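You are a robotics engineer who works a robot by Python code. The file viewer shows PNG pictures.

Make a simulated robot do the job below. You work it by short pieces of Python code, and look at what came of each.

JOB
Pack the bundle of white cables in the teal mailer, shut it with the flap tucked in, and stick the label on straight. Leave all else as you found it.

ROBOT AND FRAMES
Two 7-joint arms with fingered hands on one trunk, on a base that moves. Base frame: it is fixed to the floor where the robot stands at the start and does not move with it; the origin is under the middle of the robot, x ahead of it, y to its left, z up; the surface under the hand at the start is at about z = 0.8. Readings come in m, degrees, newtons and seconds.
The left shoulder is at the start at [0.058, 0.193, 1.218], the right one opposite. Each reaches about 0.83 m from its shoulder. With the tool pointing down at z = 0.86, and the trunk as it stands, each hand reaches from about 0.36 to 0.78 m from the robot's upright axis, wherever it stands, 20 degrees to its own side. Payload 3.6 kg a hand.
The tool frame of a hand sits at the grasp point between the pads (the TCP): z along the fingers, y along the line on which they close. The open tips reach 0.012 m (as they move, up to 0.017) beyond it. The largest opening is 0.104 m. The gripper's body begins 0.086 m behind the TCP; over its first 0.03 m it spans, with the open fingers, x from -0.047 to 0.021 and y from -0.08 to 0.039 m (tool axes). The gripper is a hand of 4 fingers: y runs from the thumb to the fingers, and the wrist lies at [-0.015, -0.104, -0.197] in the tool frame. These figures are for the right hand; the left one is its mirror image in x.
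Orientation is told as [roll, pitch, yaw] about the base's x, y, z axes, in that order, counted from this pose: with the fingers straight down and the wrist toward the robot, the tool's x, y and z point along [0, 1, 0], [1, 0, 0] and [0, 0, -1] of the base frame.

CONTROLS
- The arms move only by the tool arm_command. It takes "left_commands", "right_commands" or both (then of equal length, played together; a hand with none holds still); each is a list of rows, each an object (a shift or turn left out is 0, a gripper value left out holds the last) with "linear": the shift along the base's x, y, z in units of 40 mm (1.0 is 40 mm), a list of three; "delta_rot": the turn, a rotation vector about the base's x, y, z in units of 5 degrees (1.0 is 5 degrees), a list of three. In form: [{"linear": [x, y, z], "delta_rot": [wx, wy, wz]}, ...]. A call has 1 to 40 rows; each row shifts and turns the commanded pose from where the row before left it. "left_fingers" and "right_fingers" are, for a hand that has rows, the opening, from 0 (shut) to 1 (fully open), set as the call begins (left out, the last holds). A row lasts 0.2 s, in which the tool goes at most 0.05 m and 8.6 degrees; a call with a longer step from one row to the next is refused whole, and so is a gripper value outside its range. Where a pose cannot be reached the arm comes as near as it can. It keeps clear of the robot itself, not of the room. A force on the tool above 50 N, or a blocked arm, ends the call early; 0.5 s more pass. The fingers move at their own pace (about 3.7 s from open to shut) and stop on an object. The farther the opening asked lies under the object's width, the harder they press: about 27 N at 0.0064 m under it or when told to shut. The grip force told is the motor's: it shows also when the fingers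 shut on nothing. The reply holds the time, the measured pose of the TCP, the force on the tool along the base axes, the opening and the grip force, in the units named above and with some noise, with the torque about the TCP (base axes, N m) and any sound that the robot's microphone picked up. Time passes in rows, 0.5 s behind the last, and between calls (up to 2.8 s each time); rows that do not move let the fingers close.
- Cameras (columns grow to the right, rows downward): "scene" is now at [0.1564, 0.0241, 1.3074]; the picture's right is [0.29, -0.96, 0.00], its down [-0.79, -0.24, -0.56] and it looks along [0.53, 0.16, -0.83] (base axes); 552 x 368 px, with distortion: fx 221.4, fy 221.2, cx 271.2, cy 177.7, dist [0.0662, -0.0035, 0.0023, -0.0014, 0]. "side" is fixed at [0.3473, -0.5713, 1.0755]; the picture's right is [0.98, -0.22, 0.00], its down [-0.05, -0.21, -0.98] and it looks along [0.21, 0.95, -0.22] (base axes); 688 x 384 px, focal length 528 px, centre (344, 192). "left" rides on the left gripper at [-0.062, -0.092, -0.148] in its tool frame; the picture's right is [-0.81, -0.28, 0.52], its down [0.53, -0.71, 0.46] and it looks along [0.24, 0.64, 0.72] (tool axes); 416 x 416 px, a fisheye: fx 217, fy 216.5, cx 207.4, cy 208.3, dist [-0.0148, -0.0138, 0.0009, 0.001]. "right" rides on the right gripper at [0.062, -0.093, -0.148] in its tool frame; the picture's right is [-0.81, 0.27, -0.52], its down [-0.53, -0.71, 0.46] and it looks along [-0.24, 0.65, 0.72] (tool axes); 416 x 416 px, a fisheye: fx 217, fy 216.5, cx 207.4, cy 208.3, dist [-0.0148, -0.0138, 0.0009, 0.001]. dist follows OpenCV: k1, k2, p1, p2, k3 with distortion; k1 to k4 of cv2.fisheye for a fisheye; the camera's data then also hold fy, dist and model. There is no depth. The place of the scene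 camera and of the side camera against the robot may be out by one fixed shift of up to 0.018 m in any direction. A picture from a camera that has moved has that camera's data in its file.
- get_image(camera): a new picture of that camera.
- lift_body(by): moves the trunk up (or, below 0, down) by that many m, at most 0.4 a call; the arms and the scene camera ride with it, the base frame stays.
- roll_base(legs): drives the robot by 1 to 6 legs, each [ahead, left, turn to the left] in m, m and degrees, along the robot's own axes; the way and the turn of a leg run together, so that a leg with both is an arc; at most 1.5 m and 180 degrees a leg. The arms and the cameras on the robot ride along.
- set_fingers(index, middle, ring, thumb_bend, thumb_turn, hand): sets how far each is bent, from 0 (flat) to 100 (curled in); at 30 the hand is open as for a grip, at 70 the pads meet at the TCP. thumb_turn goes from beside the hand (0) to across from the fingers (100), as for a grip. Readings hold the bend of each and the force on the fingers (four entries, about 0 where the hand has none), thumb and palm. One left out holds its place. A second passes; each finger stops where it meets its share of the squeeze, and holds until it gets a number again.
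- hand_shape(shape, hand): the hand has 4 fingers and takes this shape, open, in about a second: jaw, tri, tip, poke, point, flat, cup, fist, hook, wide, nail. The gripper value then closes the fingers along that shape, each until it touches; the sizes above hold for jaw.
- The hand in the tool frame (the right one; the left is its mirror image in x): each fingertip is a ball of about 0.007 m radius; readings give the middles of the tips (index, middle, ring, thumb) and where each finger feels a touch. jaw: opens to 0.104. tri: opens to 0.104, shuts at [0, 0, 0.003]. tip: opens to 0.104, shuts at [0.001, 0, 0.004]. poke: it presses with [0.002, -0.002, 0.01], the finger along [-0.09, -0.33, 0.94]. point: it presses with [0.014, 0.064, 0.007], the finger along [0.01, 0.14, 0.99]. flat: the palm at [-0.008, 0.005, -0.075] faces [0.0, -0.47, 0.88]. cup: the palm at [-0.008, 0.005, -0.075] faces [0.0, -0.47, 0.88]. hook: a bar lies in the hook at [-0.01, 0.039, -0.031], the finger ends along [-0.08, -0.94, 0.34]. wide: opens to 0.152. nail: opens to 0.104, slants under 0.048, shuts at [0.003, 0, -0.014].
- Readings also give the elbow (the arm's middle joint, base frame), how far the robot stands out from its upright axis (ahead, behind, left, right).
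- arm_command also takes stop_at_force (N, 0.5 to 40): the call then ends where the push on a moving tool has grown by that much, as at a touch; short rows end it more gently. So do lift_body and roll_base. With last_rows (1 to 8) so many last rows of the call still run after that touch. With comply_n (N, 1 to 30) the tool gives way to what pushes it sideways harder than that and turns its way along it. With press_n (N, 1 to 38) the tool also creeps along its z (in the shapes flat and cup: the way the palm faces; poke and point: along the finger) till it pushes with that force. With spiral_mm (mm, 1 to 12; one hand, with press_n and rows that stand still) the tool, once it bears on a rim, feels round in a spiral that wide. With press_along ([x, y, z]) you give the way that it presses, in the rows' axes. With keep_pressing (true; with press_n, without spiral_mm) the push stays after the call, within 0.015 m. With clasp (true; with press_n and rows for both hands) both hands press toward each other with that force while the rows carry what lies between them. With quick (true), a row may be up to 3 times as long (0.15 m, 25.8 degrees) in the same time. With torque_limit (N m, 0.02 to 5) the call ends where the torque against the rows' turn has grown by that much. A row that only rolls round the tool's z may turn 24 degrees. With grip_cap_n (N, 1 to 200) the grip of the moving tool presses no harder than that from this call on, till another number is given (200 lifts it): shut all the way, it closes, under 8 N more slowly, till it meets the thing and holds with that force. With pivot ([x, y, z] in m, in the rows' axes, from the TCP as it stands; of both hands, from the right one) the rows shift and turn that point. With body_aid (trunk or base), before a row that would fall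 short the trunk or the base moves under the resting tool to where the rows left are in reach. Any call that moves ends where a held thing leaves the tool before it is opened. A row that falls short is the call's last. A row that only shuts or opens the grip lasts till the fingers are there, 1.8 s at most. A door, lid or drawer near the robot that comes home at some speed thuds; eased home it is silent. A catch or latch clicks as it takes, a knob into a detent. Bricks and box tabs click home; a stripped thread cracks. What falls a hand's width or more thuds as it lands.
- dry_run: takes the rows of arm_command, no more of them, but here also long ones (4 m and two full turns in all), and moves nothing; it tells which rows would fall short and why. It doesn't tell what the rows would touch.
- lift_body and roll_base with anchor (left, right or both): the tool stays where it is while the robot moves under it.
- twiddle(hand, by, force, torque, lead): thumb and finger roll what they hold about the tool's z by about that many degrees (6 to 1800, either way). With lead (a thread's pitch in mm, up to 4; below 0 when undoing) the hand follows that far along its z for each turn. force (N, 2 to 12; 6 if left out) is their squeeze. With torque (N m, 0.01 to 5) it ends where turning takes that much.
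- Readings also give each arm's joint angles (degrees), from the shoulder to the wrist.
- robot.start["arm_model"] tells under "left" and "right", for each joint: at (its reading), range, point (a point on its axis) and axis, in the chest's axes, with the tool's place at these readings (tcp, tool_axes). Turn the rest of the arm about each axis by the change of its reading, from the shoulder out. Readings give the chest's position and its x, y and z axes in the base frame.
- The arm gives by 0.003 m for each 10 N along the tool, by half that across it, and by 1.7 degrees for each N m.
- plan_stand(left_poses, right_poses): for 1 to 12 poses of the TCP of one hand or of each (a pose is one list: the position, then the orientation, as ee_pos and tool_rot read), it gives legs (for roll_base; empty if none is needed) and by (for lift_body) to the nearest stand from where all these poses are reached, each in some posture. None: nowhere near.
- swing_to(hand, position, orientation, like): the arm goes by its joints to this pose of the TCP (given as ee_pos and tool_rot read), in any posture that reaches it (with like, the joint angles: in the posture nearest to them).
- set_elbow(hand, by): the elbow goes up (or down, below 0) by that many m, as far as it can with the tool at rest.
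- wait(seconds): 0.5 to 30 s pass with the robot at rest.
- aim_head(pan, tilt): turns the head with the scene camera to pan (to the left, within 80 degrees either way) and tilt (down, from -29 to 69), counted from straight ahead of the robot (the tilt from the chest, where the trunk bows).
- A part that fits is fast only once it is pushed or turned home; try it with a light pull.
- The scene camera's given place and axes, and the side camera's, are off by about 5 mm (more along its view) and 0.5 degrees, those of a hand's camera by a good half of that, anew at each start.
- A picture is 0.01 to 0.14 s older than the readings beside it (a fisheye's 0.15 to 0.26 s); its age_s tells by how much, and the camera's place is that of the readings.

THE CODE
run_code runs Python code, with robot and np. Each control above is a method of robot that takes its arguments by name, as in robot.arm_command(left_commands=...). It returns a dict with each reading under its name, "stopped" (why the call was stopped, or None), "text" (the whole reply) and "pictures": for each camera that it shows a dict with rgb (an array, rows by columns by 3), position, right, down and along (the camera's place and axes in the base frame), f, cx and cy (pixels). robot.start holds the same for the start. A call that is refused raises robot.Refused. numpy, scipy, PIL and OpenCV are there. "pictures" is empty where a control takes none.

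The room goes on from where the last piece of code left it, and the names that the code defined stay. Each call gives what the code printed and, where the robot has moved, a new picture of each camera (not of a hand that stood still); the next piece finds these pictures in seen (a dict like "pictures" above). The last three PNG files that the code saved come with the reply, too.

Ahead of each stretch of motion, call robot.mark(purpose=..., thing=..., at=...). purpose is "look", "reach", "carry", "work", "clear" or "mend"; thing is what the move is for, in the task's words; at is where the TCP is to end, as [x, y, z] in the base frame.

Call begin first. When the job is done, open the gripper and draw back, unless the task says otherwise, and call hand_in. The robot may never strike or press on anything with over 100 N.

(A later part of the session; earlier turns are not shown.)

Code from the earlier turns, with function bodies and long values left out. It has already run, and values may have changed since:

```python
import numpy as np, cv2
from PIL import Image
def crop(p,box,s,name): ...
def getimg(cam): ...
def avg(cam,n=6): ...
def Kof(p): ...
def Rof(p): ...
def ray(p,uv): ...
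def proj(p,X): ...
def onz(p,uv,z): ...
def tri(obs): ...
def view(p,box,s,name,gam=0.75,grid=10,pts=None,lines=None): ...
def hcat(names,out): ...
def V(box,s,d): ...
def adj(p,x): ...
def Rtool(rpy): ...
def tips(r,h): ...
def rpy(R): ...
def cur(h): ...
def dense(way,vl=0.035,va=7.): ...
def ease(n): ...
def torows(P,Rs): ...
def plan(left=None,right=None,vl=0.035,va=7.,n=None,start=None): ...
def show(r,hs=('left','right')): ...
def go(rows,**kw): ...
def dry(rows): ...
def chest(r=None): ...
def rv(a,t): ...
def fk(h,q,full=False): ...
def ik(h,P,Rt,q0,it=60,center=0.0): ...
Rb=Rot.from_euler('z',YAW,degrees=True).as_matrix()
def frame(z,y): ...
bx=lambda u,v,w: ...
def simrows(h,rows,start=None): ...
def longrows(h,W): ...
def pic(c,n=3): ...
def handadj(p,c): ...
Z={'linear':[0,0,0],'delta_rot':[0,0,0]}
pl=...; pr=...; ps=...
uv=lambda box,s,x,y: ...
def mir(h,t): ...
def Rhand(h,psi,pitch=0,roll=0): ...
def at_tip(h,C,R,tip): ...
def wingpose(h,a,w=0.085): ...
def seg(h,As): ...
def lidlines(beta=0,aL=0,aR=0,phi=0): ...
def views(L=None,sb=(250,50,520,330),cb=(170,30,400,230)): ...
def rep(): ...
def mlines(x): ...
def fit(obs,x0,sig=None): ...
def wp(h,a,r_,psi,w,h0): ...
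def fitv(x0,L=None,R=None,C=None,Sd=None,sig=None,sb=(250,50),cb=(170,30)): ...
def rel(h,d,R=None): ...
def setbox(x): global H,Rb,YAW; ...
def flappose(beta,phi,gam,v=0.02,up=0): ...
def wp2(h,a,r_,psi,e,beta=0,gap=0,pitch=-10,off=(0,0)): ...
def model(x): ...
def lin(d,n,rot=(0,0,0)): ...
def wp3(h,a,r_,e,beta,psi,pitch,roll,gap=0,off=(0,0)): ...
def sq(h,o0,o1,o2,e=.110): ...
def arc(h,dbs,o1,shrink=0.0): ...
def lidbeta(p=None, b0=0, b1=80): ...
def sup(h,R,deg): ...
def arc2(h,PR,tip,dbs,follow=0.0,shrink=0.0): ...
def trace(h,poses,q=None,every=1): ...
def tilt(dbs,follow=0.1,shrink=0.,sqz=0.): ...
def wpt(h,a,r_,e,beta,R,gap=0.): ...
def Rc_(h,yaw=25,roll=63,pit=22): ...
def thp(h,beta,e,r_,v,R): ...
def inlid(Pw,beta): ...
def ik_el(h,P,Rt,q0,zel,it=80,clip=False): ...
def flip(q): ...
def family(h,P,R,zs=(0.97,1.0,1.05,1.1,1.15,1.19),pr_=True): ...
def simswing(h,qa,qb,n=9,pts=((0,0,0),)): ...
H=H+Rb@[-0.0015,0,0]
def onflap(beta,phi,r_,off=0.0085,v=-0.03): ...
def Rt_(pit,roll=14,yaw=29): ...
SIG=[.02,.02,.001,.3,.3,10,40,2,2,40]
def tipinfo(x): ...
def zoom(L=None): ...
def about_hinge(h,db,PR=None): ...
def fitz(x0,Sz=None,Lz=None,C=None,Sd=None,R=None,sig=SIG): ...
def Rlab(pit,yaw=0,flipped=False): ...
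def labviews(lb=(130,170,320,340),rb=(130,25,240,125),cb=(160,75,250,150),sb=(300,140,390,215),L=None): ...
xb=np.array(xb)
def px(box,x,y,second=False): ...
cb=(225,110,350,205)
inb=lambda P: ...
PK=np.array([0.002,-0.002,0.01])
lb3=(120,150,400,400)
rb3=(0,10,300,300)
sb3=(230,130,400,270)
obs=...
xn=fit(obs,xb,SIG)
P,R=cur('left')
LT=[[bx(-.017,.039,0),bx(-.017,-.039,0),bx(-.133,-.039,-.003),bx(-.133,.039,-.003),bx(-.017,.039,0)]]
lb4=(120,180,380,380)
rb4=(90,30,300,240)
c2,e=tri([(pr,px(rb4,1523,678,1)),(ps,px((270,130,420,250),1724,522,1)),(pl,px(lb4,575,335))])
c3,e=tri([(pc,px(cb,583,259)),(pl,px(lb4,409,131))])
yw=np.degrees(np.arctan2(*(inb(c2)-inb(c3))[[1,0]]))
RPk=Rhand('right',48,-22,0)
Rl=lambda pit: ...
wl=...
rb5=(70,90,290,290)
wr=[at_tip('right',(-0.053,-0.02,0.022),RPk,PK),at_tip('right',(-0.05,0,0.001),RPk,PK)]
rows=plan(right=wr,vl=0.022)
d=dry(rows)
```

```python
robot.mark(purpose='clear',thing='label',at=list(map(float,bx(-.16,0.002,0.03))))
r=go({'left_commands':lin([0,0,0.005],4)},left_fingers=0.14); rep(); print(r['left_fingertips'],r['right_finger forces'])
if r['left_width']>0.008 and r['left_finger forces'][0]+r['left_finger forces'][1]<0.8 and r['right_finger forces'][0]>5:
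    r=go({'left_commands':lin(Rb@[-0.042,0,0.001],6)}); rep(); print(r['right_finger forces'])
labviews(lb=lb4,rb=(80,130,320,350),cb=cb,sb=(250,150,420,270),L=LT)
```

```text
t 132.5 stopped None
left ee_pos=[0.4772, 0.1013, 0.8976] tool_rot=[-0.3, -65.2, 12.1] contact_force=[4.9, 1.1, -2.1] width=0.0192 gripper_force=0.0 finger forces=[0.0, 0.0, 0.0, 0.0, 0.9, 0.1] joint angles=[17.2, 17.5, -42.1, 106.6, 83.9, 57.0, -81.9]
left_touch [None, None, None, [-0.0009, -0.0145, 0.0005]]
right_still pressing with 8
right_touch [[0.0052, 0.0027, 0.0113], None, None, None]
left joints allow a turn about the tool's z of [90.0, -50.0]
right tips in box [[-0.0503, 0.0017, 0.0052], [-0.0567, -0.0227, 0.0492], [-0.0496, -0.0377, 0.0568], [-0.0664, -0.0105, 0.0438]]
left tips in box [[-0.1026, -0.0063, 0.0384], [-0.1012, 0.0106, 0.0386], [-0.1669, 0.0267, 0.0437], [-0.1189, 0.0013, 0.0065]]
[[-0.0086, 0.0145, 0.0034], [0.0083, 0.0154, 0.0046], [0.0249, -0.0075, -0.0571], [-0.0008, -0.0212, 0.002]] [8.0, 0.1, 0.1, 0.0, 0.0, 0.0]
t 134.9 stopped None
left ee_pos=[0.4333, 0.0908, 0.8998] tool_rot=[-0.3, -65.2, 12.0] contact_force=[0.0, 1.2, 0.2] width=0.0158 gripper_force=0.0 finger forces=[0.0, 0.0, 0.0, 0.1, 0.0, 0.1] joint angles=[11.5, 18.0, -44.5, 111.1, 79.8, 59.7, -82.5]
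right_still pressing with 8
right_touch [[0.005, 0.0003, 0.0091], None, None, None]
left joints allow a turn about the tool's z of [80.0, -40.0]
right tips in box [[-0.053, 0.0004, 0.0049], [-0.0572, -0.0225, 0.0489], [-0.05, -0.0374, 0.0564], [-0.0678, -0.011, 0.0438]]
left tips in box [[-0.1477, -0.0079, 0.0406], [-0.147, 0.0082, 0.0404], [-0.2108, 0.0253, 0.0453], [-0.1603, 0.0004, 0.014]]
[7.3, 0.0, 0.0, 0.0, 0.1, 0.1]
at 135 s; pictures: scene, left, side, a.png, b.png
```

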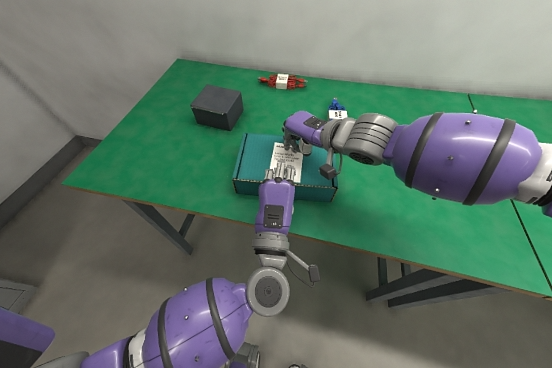

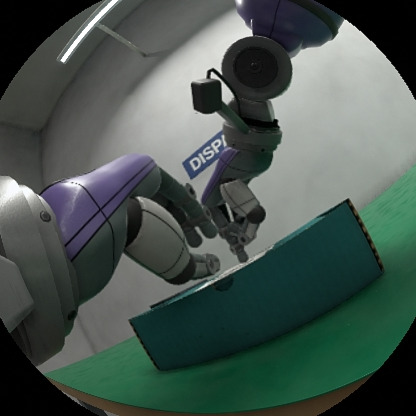

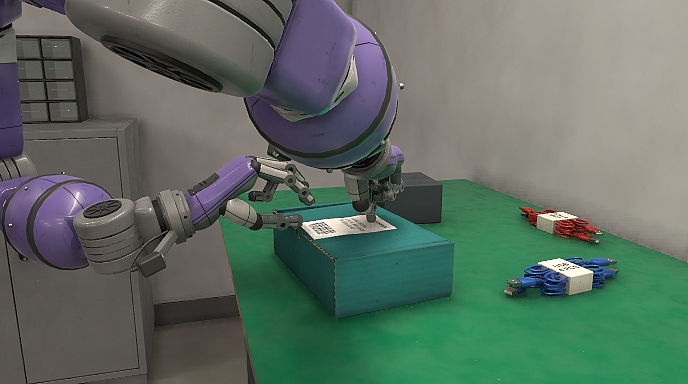

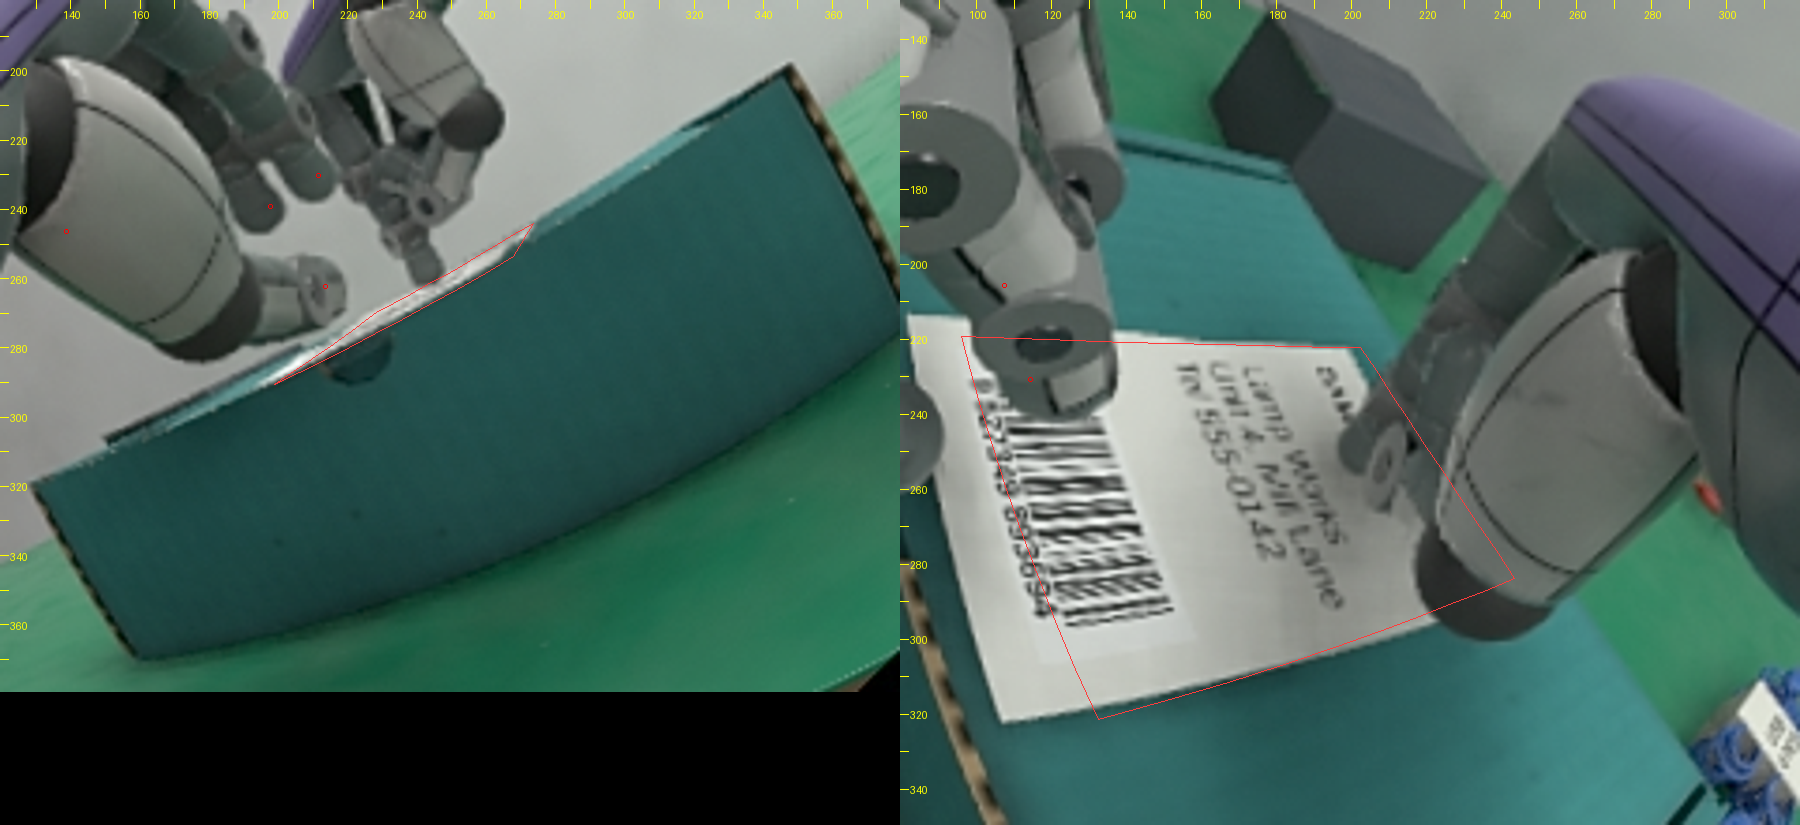

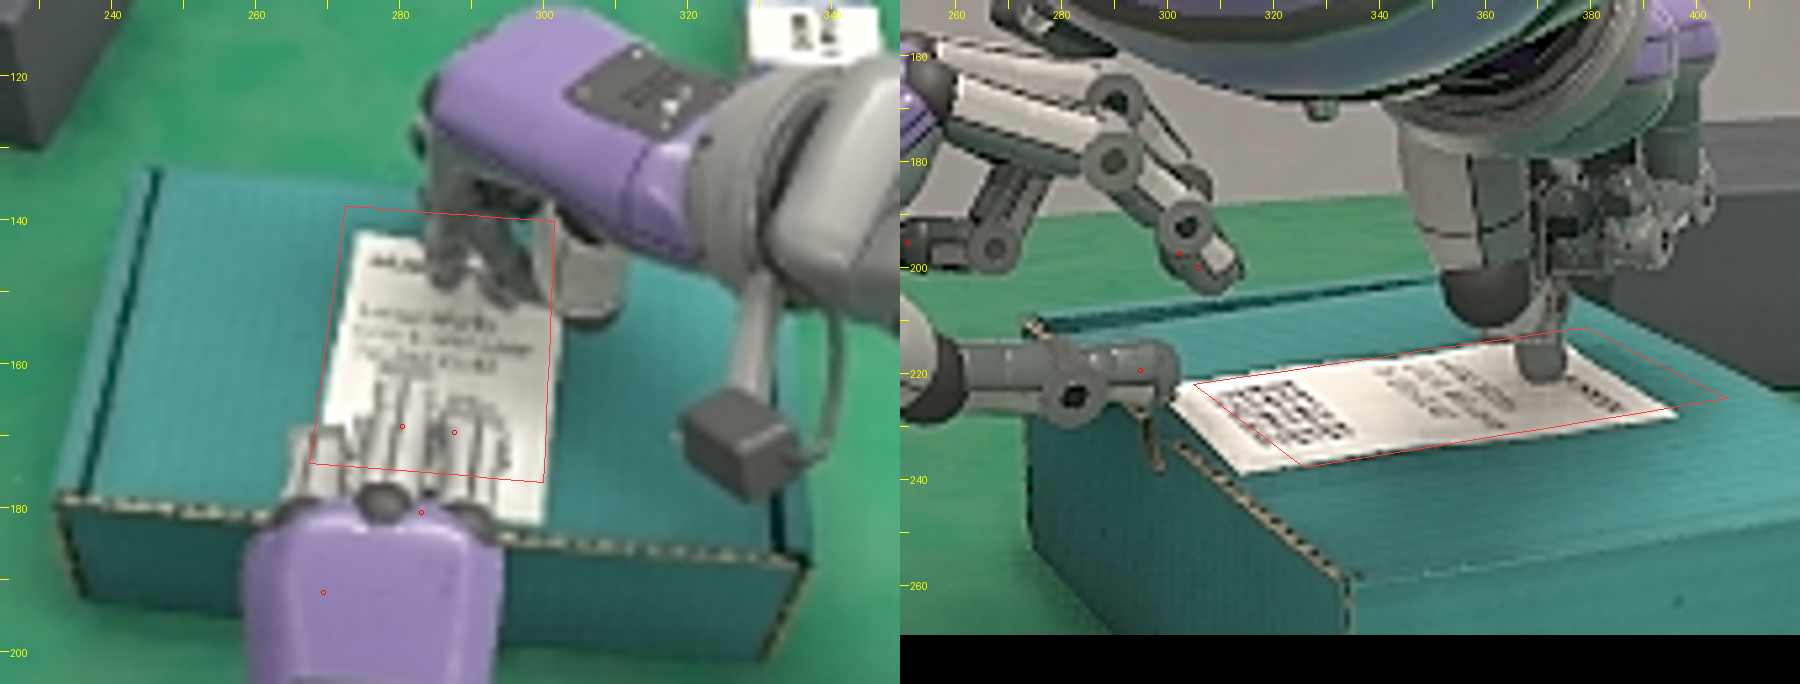

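```python
sb4=(250,150,420,270);rb6=(80,130,320,350)
obs=[(pl,{'FLT':np.array(px(lb4,29,487)),'FRT':np.array(px(lb4,792,63)),'FLB':np.array(px(lb4,136,660))}),(pr,{'BLT':np.array(px(rb6,1283,164,1))}),(pc,{'FRT':np.array(px(cb,813,565)),'FRB':np.array(px(cb,768,664)),'BLT':np.array(px(cb,135,165)),'FLT':np.array(px(cb,50,502)),'FLB':np.array(px(cb,85,602))}),(ps,{'FLT':np.array(px(sb4,1024,318,1))})]
xn=fit(obs,xb,SIG); print(xb[:6]); xb[:6]=xn[:6]; setbox(xb)
print('near left',inb(onz(pr,px(rb6,907,314,1),.868)),'near right',inb(onz(pr,px(rb6,1001,724,1),.868)),'far left',inb(onz(pr,px(rb6,1349,349,1),.870)))
print('scene: far left',inb(onz(pc,px(cb,354,233),.870)),'near right',inb(onz(pc,px(cb,544,525),.868)))
print('side: near right',inb(onz(ps,px(sb4,1240,476,1),.868)),'far right',inb(onz(ps,px(sb4,1680,416,1),.870)))
print('rim inner (right cam)',inb(onz(pr,px(rb6,912,575,1),.871)),inb(onz(pr,px(rb6,1003,820,1),.871)))
view(pr,(55,190,215,400),6,'a.png',gam=0.8); view(ps,(285,200,405,265),13,'b.png',gam=1)
```

```text
fit [ 0.5842  0.121   0.8712  0.0065 -0.1686 11.4545 91.     89.4548 90.
 90.    ] rms 1.0860929486824331
[ 0.5872  0.1212  0.8707  0.0606 -0.1133 11.4106]
near left [-0.1408  0.0437 -0.003 ] near right [-0.1456 -0.0367 -0.003 ] far left [-0.018   0.0389 -0.001 ]
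scene: far left [-0.0262  0.0341 -0.001 ] near right [-0.1469 -0.0398 -0.003 ]
side: near right [-0.1464 -0.0396 -0.003 ] far right [-0.031  -0.0449 -0.001 ]
rim inner (right cam) [-0.1526 -0.0126  0.    ] [-0.1524 -0.0509  0.    ]
at 135 s; pictures: a.png, b.png
```

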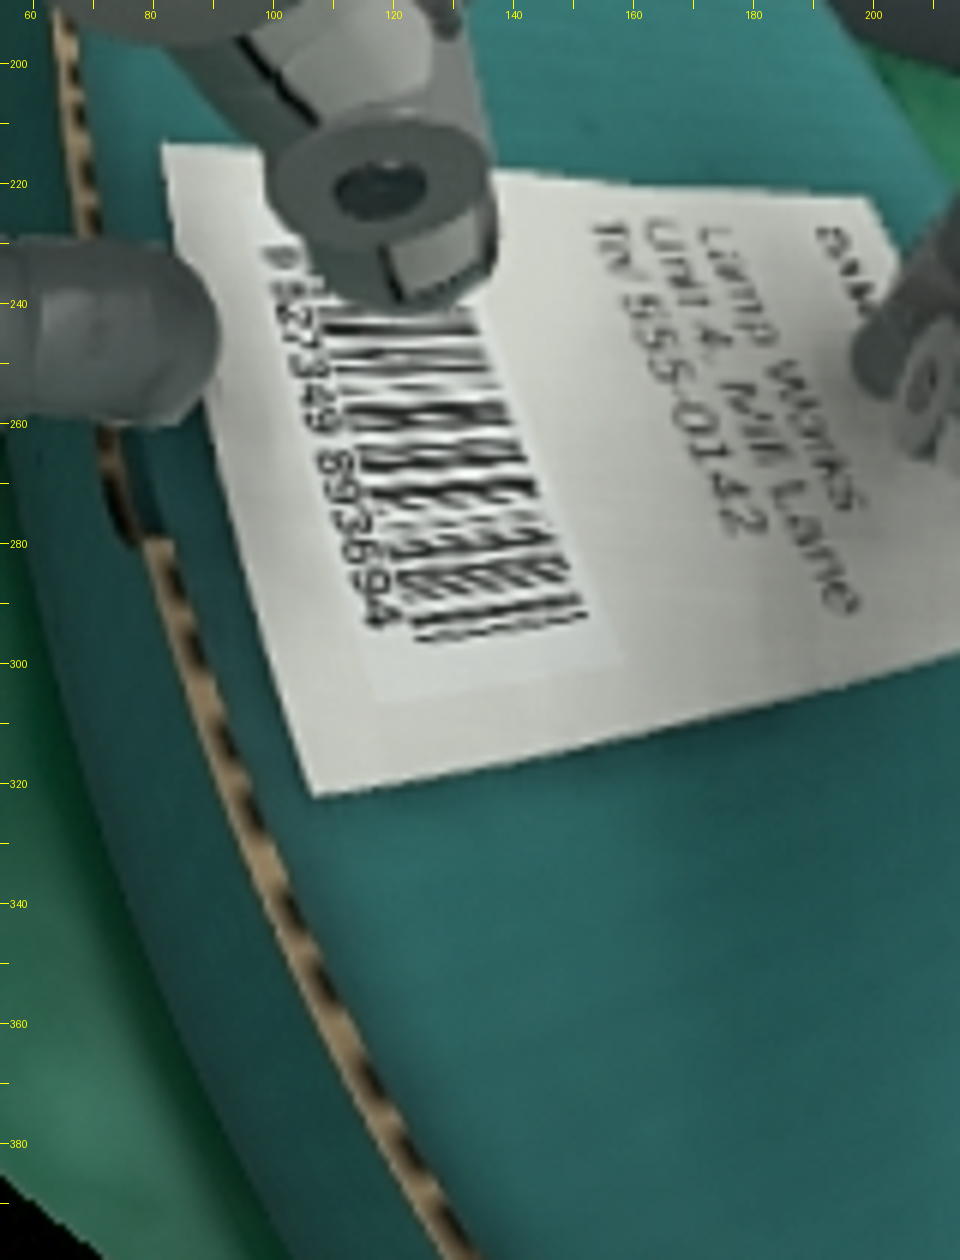

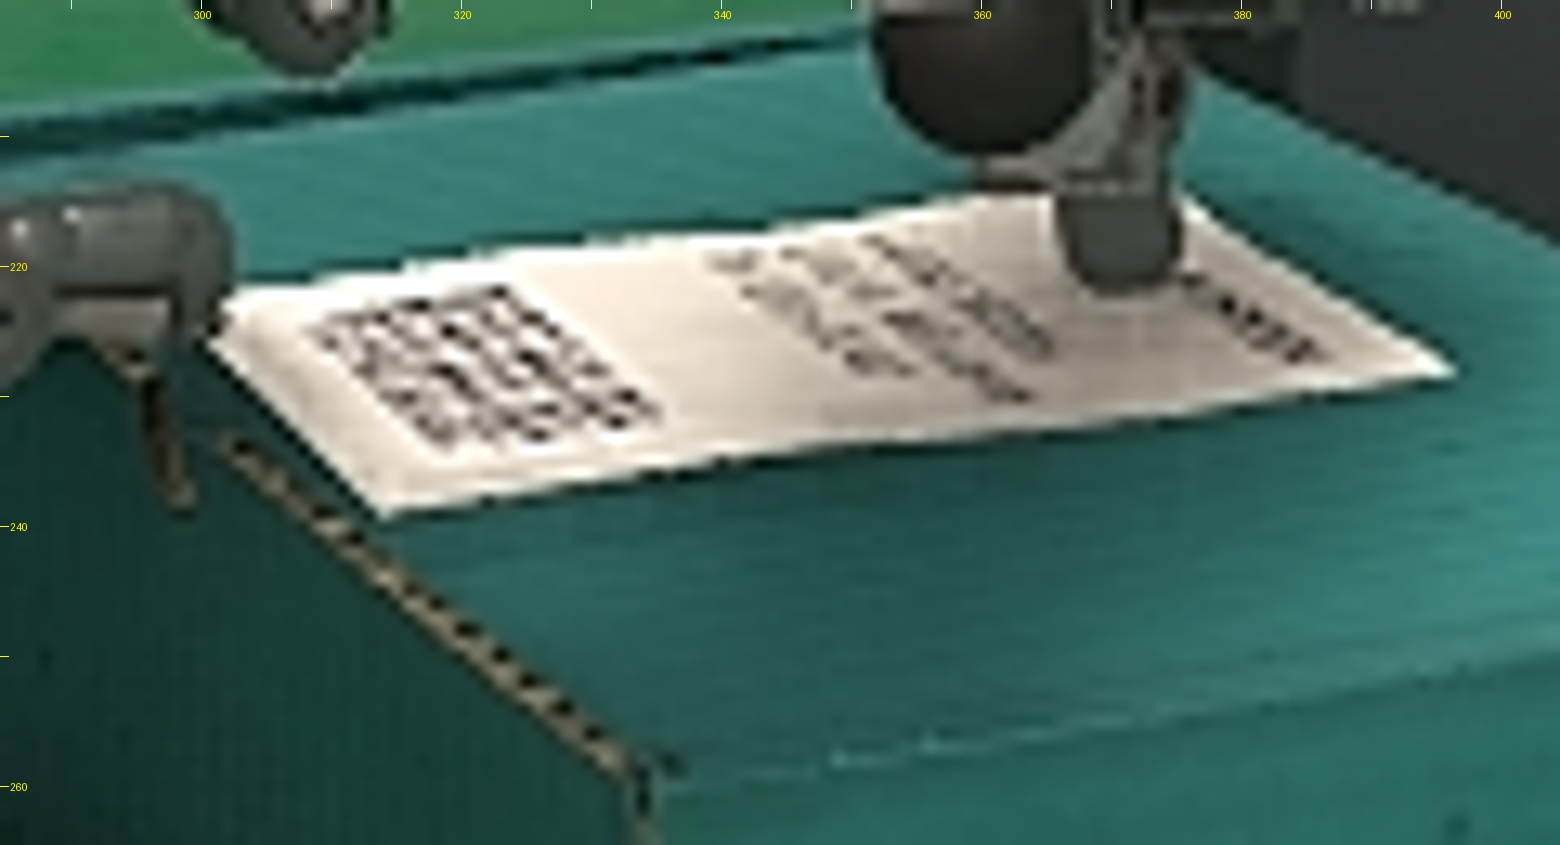

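```python
Rh=Rb@Rlab(38,-5)
wl=[(bx(-.168,0.035,.029),Rb@Rlab(29,-1)),(bx(-.162,0.078,.008),Rh),(bx(-.152,0.081,-.012),Rh)]
rows=plan(left=wl,vl=0.016); d=dry(rows)
if 'every row' in d['text']:
    robot.mark(purpose='reach',thing='teal mailer',at=list(map(float,wl[-1][0])))
    r=go(rows,left_fingers=0.27); rep(); print(r['right_finger forces'])
LT=[[bx(-.154,.123,0),bx(-.154,-.123,0),bx(.002,-.123,0),bx(.002,.123,0),bx(-.154,.123,0)]]
labviews(lb=lb4,rb=(30,110,290,370),cb=cb,sb=(250,150,420,270),L=LT)
```

```text
9 rows: every row is in reach
left fingertips at the last pose, as now bent (base frame): [[0.431, 0.163, 0.867], [0.43, 0.18, 0.867], [0.368, 0.19, 0.887], [0.412, 0.17, 0.845]]
t 137.3 stopped None
left ee_pos=[0.4196, 0.1715, 0.8579] tool_rot=[0.1, -52.4, 6.6] contact_force=[0.6, 0.3, 0.0] width=0.0293 gripper_force=0.0 finger forces=[0.5, 0.4, 0.0, 0.0, 0.2, 0.1] joint angles=[4.0, 33.9, -35.2, 119.9, 99.4, 50.9, -82.3]
left_touch [[-0.0089, 0.0158, 0.0083], [0.0062, 0.0182, 0.0097], None, None]
right_still pressing with 8
right_touch [[0.0042, 0.0049, 0.0112], None, None, None]
left joints allow a turn about the tool's z of [90.0, -60.0]
right tips in box [[-0.0454, 0.0038, 0.0062], [-0.0537, -0.0218, 0.0497], [-0.0465, -0.0367, 0.0572], [-0.0635, -0.0096, 0.0448]]
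left tips in box [[-0.1365, 0.0718, 0.0019], [-0.1347, 0.0885, 0.0008], [-0.1978, 0.1111, 0.015], [-0.1625, 0.0833, -0.0321]]
[6.7, 0.0, 0.0, 0.0, 0.0, 0.1]
at 137 s; pictures: scene, left, side, a.png, b.png
```

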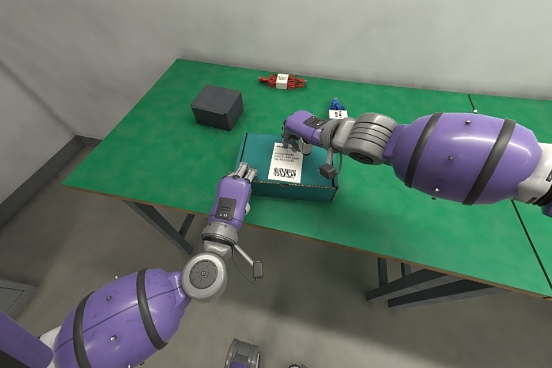

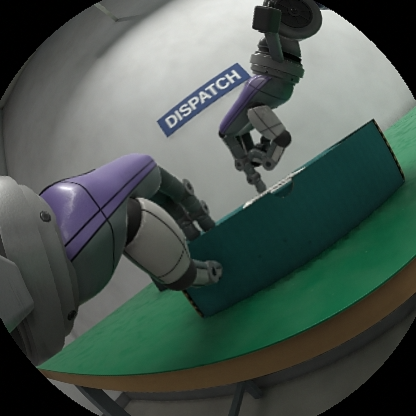

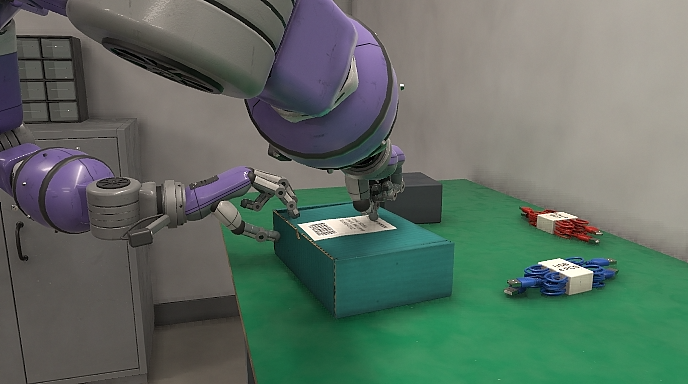

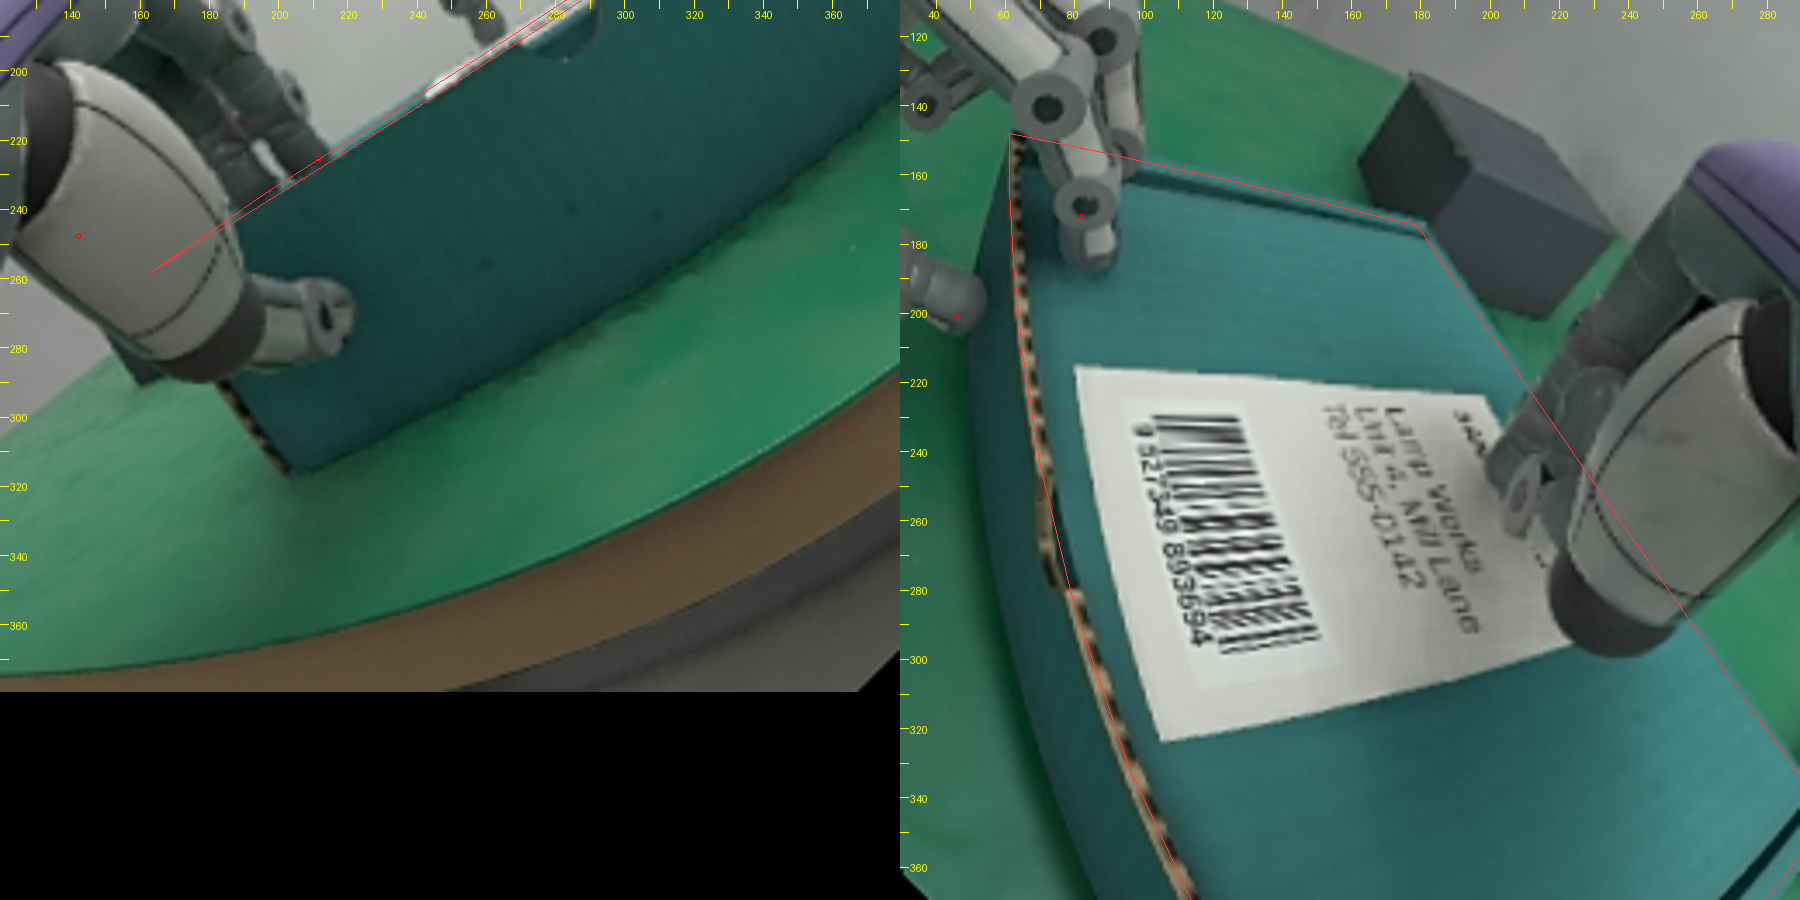

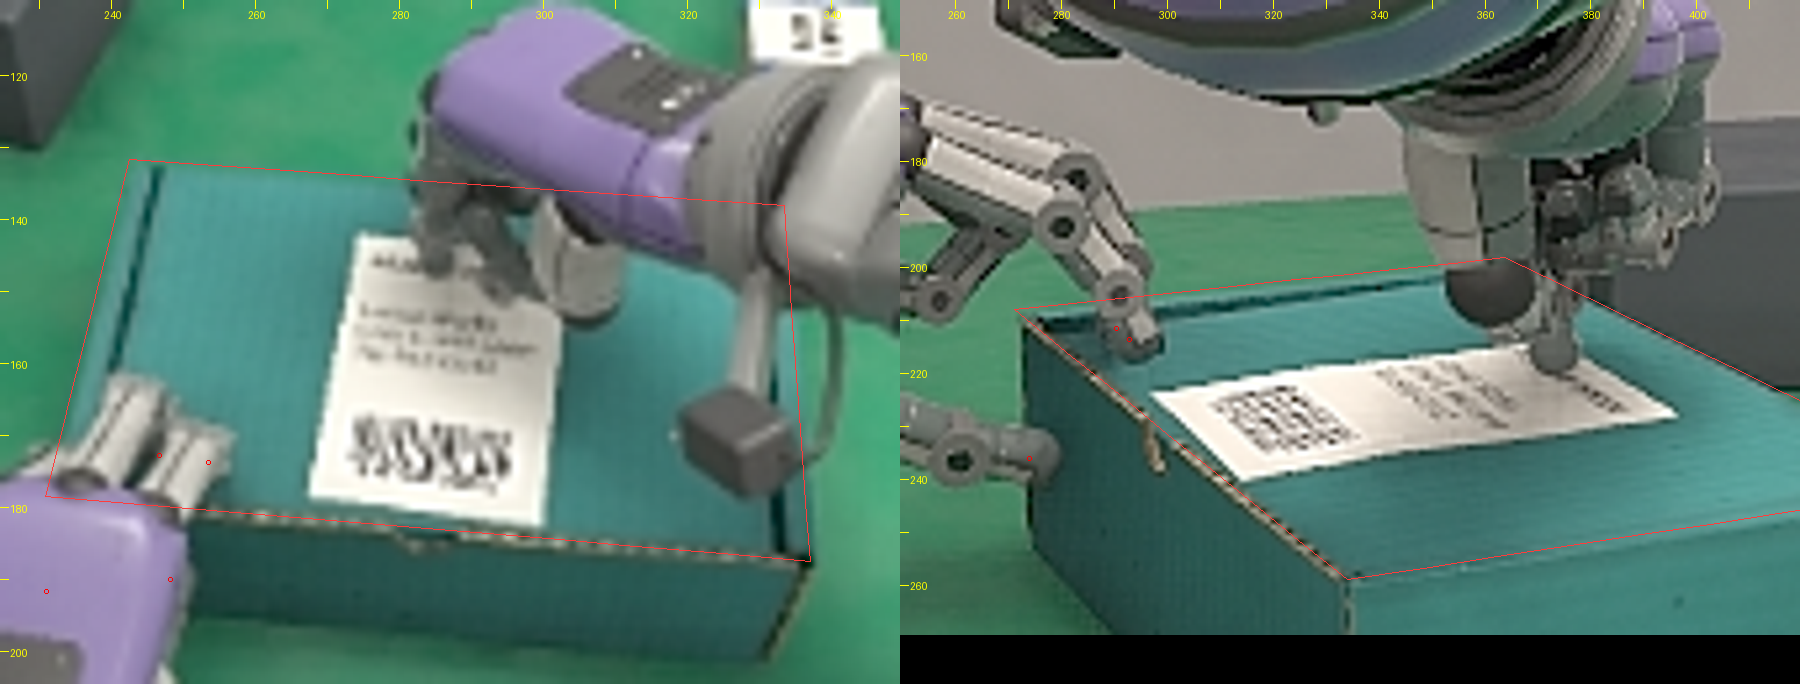

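```python
import cv2
from scipy.ndimage import map_coordinates
def rect(p,slope=0.04,w0=0.0,res=0.0005,ur=(-0.17,0.015),vr=(-0.135,0.135)):
    us=np.arange(ur[1],ur[0],-res);vs=np.arange(vr[1],vr[0],-res);U,Vv=np.meshgrid(us,vs,indexing='ij')
    Pw=H+np.stack([U,Vv,w0+slope*U],-1).reshape(-1,3)@Rb.T;q=proj(p,Pw)
    im=np.stack([map_coordinates(p['rgb'][...,c].astype(float),[q[:,1],q[:,0]],order=1) for c in range(3)],-1).reshape(*U.shape,3)
    return im,us,vs
def edge(im,us,vs,axis,rng,span,rise,ch=0):
    out=[]
    a,b=(us,vs) if axis==0 else (vs,us); I=im[...,ch] if axis==0 else im[...,ch].T
    j=np.where((b>span[0])&(b<span[1]))[0]
    for i in np.where((a>rng[0])&(a<rng[1]))[0]:
        g=np.gradient(I[i,j])*rise; g=np.maximum(g-0.35*g.max(),0); out.append((a[i],(g*b[j]).sum()/g.sum()))
    o=np.array(out);k=np.polyfit(o[:,0],o[:,1],1)
    return round(np.degrees(np.arctan(k[0]))*(1 if axis==0 else -1),2),round(o[:,1].mean(),4),round(np.std(o[:,1]-np.polyval(k,o[:,0]))*1000,2)
def measure():
    im,us,vs=rect(pc); Image.fromarray(im.astype(np.uint8)).resize((len(vs)*2,len(us)*2)).save('t1.png')
    print('scene label L',edge(im,us,vs,0,(-.135,-.04),(.025,.055),1),'R',edge(im,us,vs,0,(-.135,-.075),(-.055,-.03),-1),'near',edge(im,us,vs,1,(-.03,.035),(-.152,-.138),-1))
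    im,us,vs=rect(pc,slope=0)
    print('scene box gapL',edge(im,us,vs,0,(-.09,-.01),(.10,.122),-1,1),'gapR',edge(im,us,vs,0,(-.145,-.135),(-.122,-.10),1,1),'front',edge(im,us,vs,1,(-.11,.06),(-.165,-.153),-1,1))
    im,us,vs=rect(pr); Image.fromarray(im.astype(np.uint8)).resize((len(vs)*2,len(us)*2)).save('t2.png')
    print('right label L',edge(im,us,vs,0,(-.13,-.04),(.033,.06),1),'R',edge(im,us,vs,0,(-.135,-.07),(-.05,-.028),-1),'near',edge(im,us,vs,1,(-.03,.035),(-.147,-.134),-1))
    im,us,vs=rect(pr,slope=0)
    print('right box front inner',edge(im,us,vs,1,(-.065,-.02),(-.156,-.149),1),edge(im,us,vs,1,(.025,.11),(-.156,-.149),1))
    hcat(['t1.png','t2.png'],'c.png')
measure()
```

```text
scene label L (np.float64(-3.19), np.float64(0.0356), np.float64(0.39)) R (np.float64(-3.07), np.float64(-0.041), np.float64(0.42)) near (np.float64(-3.6), np.float64(-0.1435), np.float64(0.38))
scene box gapL (np.float64(0.15), np.float64(0.1131), np.float64(0.46)) gapR (np.float64(-0.39), np.float64(-0.1161), np.float64(0.06)) front (np.float64(-0.07), np.float64(-0.1567), np.float64(0.85))
right label L (np.float64(-4.03), np.float64(0.041), np.float64(0.42)) R (np.float64(-3.47), np.float64(-0.0387), np.float64(0.14)) near (np.float64(-3.27), np.float64(-0.1429), np.float64(0.08))
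right box front inner (np.float64(-0.41), np.float64(-0.153), np.float64(0.63)) (np.float64(-0.44), np.float64(-0.1522), np.float64(0.6))
at 137 s; pictures: none, as the robot has not moved
```

```python
robot.mark(purpose='work',thing='label',at=list(map(float,cur('right')[0]+Rb@[0.008,0.006,0])))
r=go({'left_commands':lin([0,0,-0.003],1)}); rep()
r=go({'right_commands':lin(Rb@[0.007,0.007,0],3)},press_n=8,press_along=[0,0,-1],keep_pressing=True); rep(); print(r['left_finger forces'],r['left_contact_force'])
labviews(lb=lb4,rb=(30,110,290,370),cb=cb,sb=(250,150,420,270),L=LT); measure()
```

```text
t 138.0 stopped None
left ee_pos=[0.4184, 0.1702, 0.8573] tool_rot=[0.0, -52.5, 6.6] contact_force=[-2.1, -0.7, 4.9] width=0.0283 gripper_force=0.0 finger forces=[1.9, 3.1, 0.1, 0.0, 0.0, 0.0] joint angles=[4.0, 33.7, -35.4, 119.4, 98.7, 51.0, -81.8]
left_touch [[-0.0073, 0.0175, 0.0074], [0.0072, 0.0195, 0.0124], None, None]
right_still pressing with 8
right_touch [[0.0053, 0.0017, 0.0108], None, None, None]
left joints allow a turn about the tool's z of [90.0, -60.0]
right tips in box [[-0.0469, 0.0027, 0.0051], [-0.0525, -0.0224, 0.0495], [-0.0454, -0.0373, 0.057], [-0.0623, -0.0101, 0.0445]]
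left tips in box [[-0.1375, 0.0709, 0.0011], [-0.1346, 0.0882, 0.0017], [-0.1993, 0.1102, 0.0143], [-0.1634, 0.0823, -0.0326]]
t 139.1 stopped None
right ee_pos=[0.5413, 0.1189, 0.8799] tool_rot=[0.1, -22.5, 59.8] contact_force=[-2.6, -2.3, 8.4] width=0.0001 gripper_force=0.0 finger forces=[9.0, 0.1, 0.0, 0.0, 0.1, 0.0] joint angles=[95.0, 21.2, -100.1, 85.1, -135.4, 14.9, -147.6]
left_touch [[-0.0094, 0.017, 0.0071], [0.0056, 0.0204, 0.0119], None, None]
right_still pressing with 8
right_touch [[0.0077, -0.0093, 0.0075], None, None, None]
right joints allow a turn about the tool's z of [30.0, -70.0]
right tips in box [[-0.0522, 0.0003, 0.0065], [-0.0496, -0.0156, 0.0504], [-0.0423, -0.0306, 0.0579], [-0.0602, -0.0049, 0.0447]]
left tips in box [[-0.137, 0.0711, 0.0025], [-0.1356, 0.0883, 0.0037], [-0.1992, 0.1101, 0.0156], [-0.1642, 0.0817, -0.0316]]
[1.8, 3.2, 0.0, 0.1, 0.0, 0.0] [0.1, 1.4, 4.5]
scene label L (np.float64(-3.16), np.float64(0.0351), np.float64(0.38)) R (np.float64(-3.24), np.float64(-0.0415), np.float64(0.43)) near (np.float64(-3.56), np.float64(-0.1432), np.float64(0.42))
scene box gapL (np.float64(-0.08), np.float64(0.1126), np.float64(0.43)) gapR (np.float64(-0.09), np.float64(-0.1165), np.float64(0.04)) front (np.float64(-0.18), np.float64(-0.1567), np.float64(0.81))
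right label L (np.float64(-4.38), np.float64(0.0401), np.float64(0.37)) R (np.float64(-3.38), np.float64(-0.0397), np.float64(0.11)) near (np.float64(-3.36), np.float64(-0.1435), np.float64(0.07))
right box front inner (np.float64(-0.54), np.float64(-0.1536), np.float64(0.65)) (np.float64(-0.5), np.float64(-0.1526), np.float64(0.57))
at 139 s; pictures: scene, right, side, a.png, b.png
```

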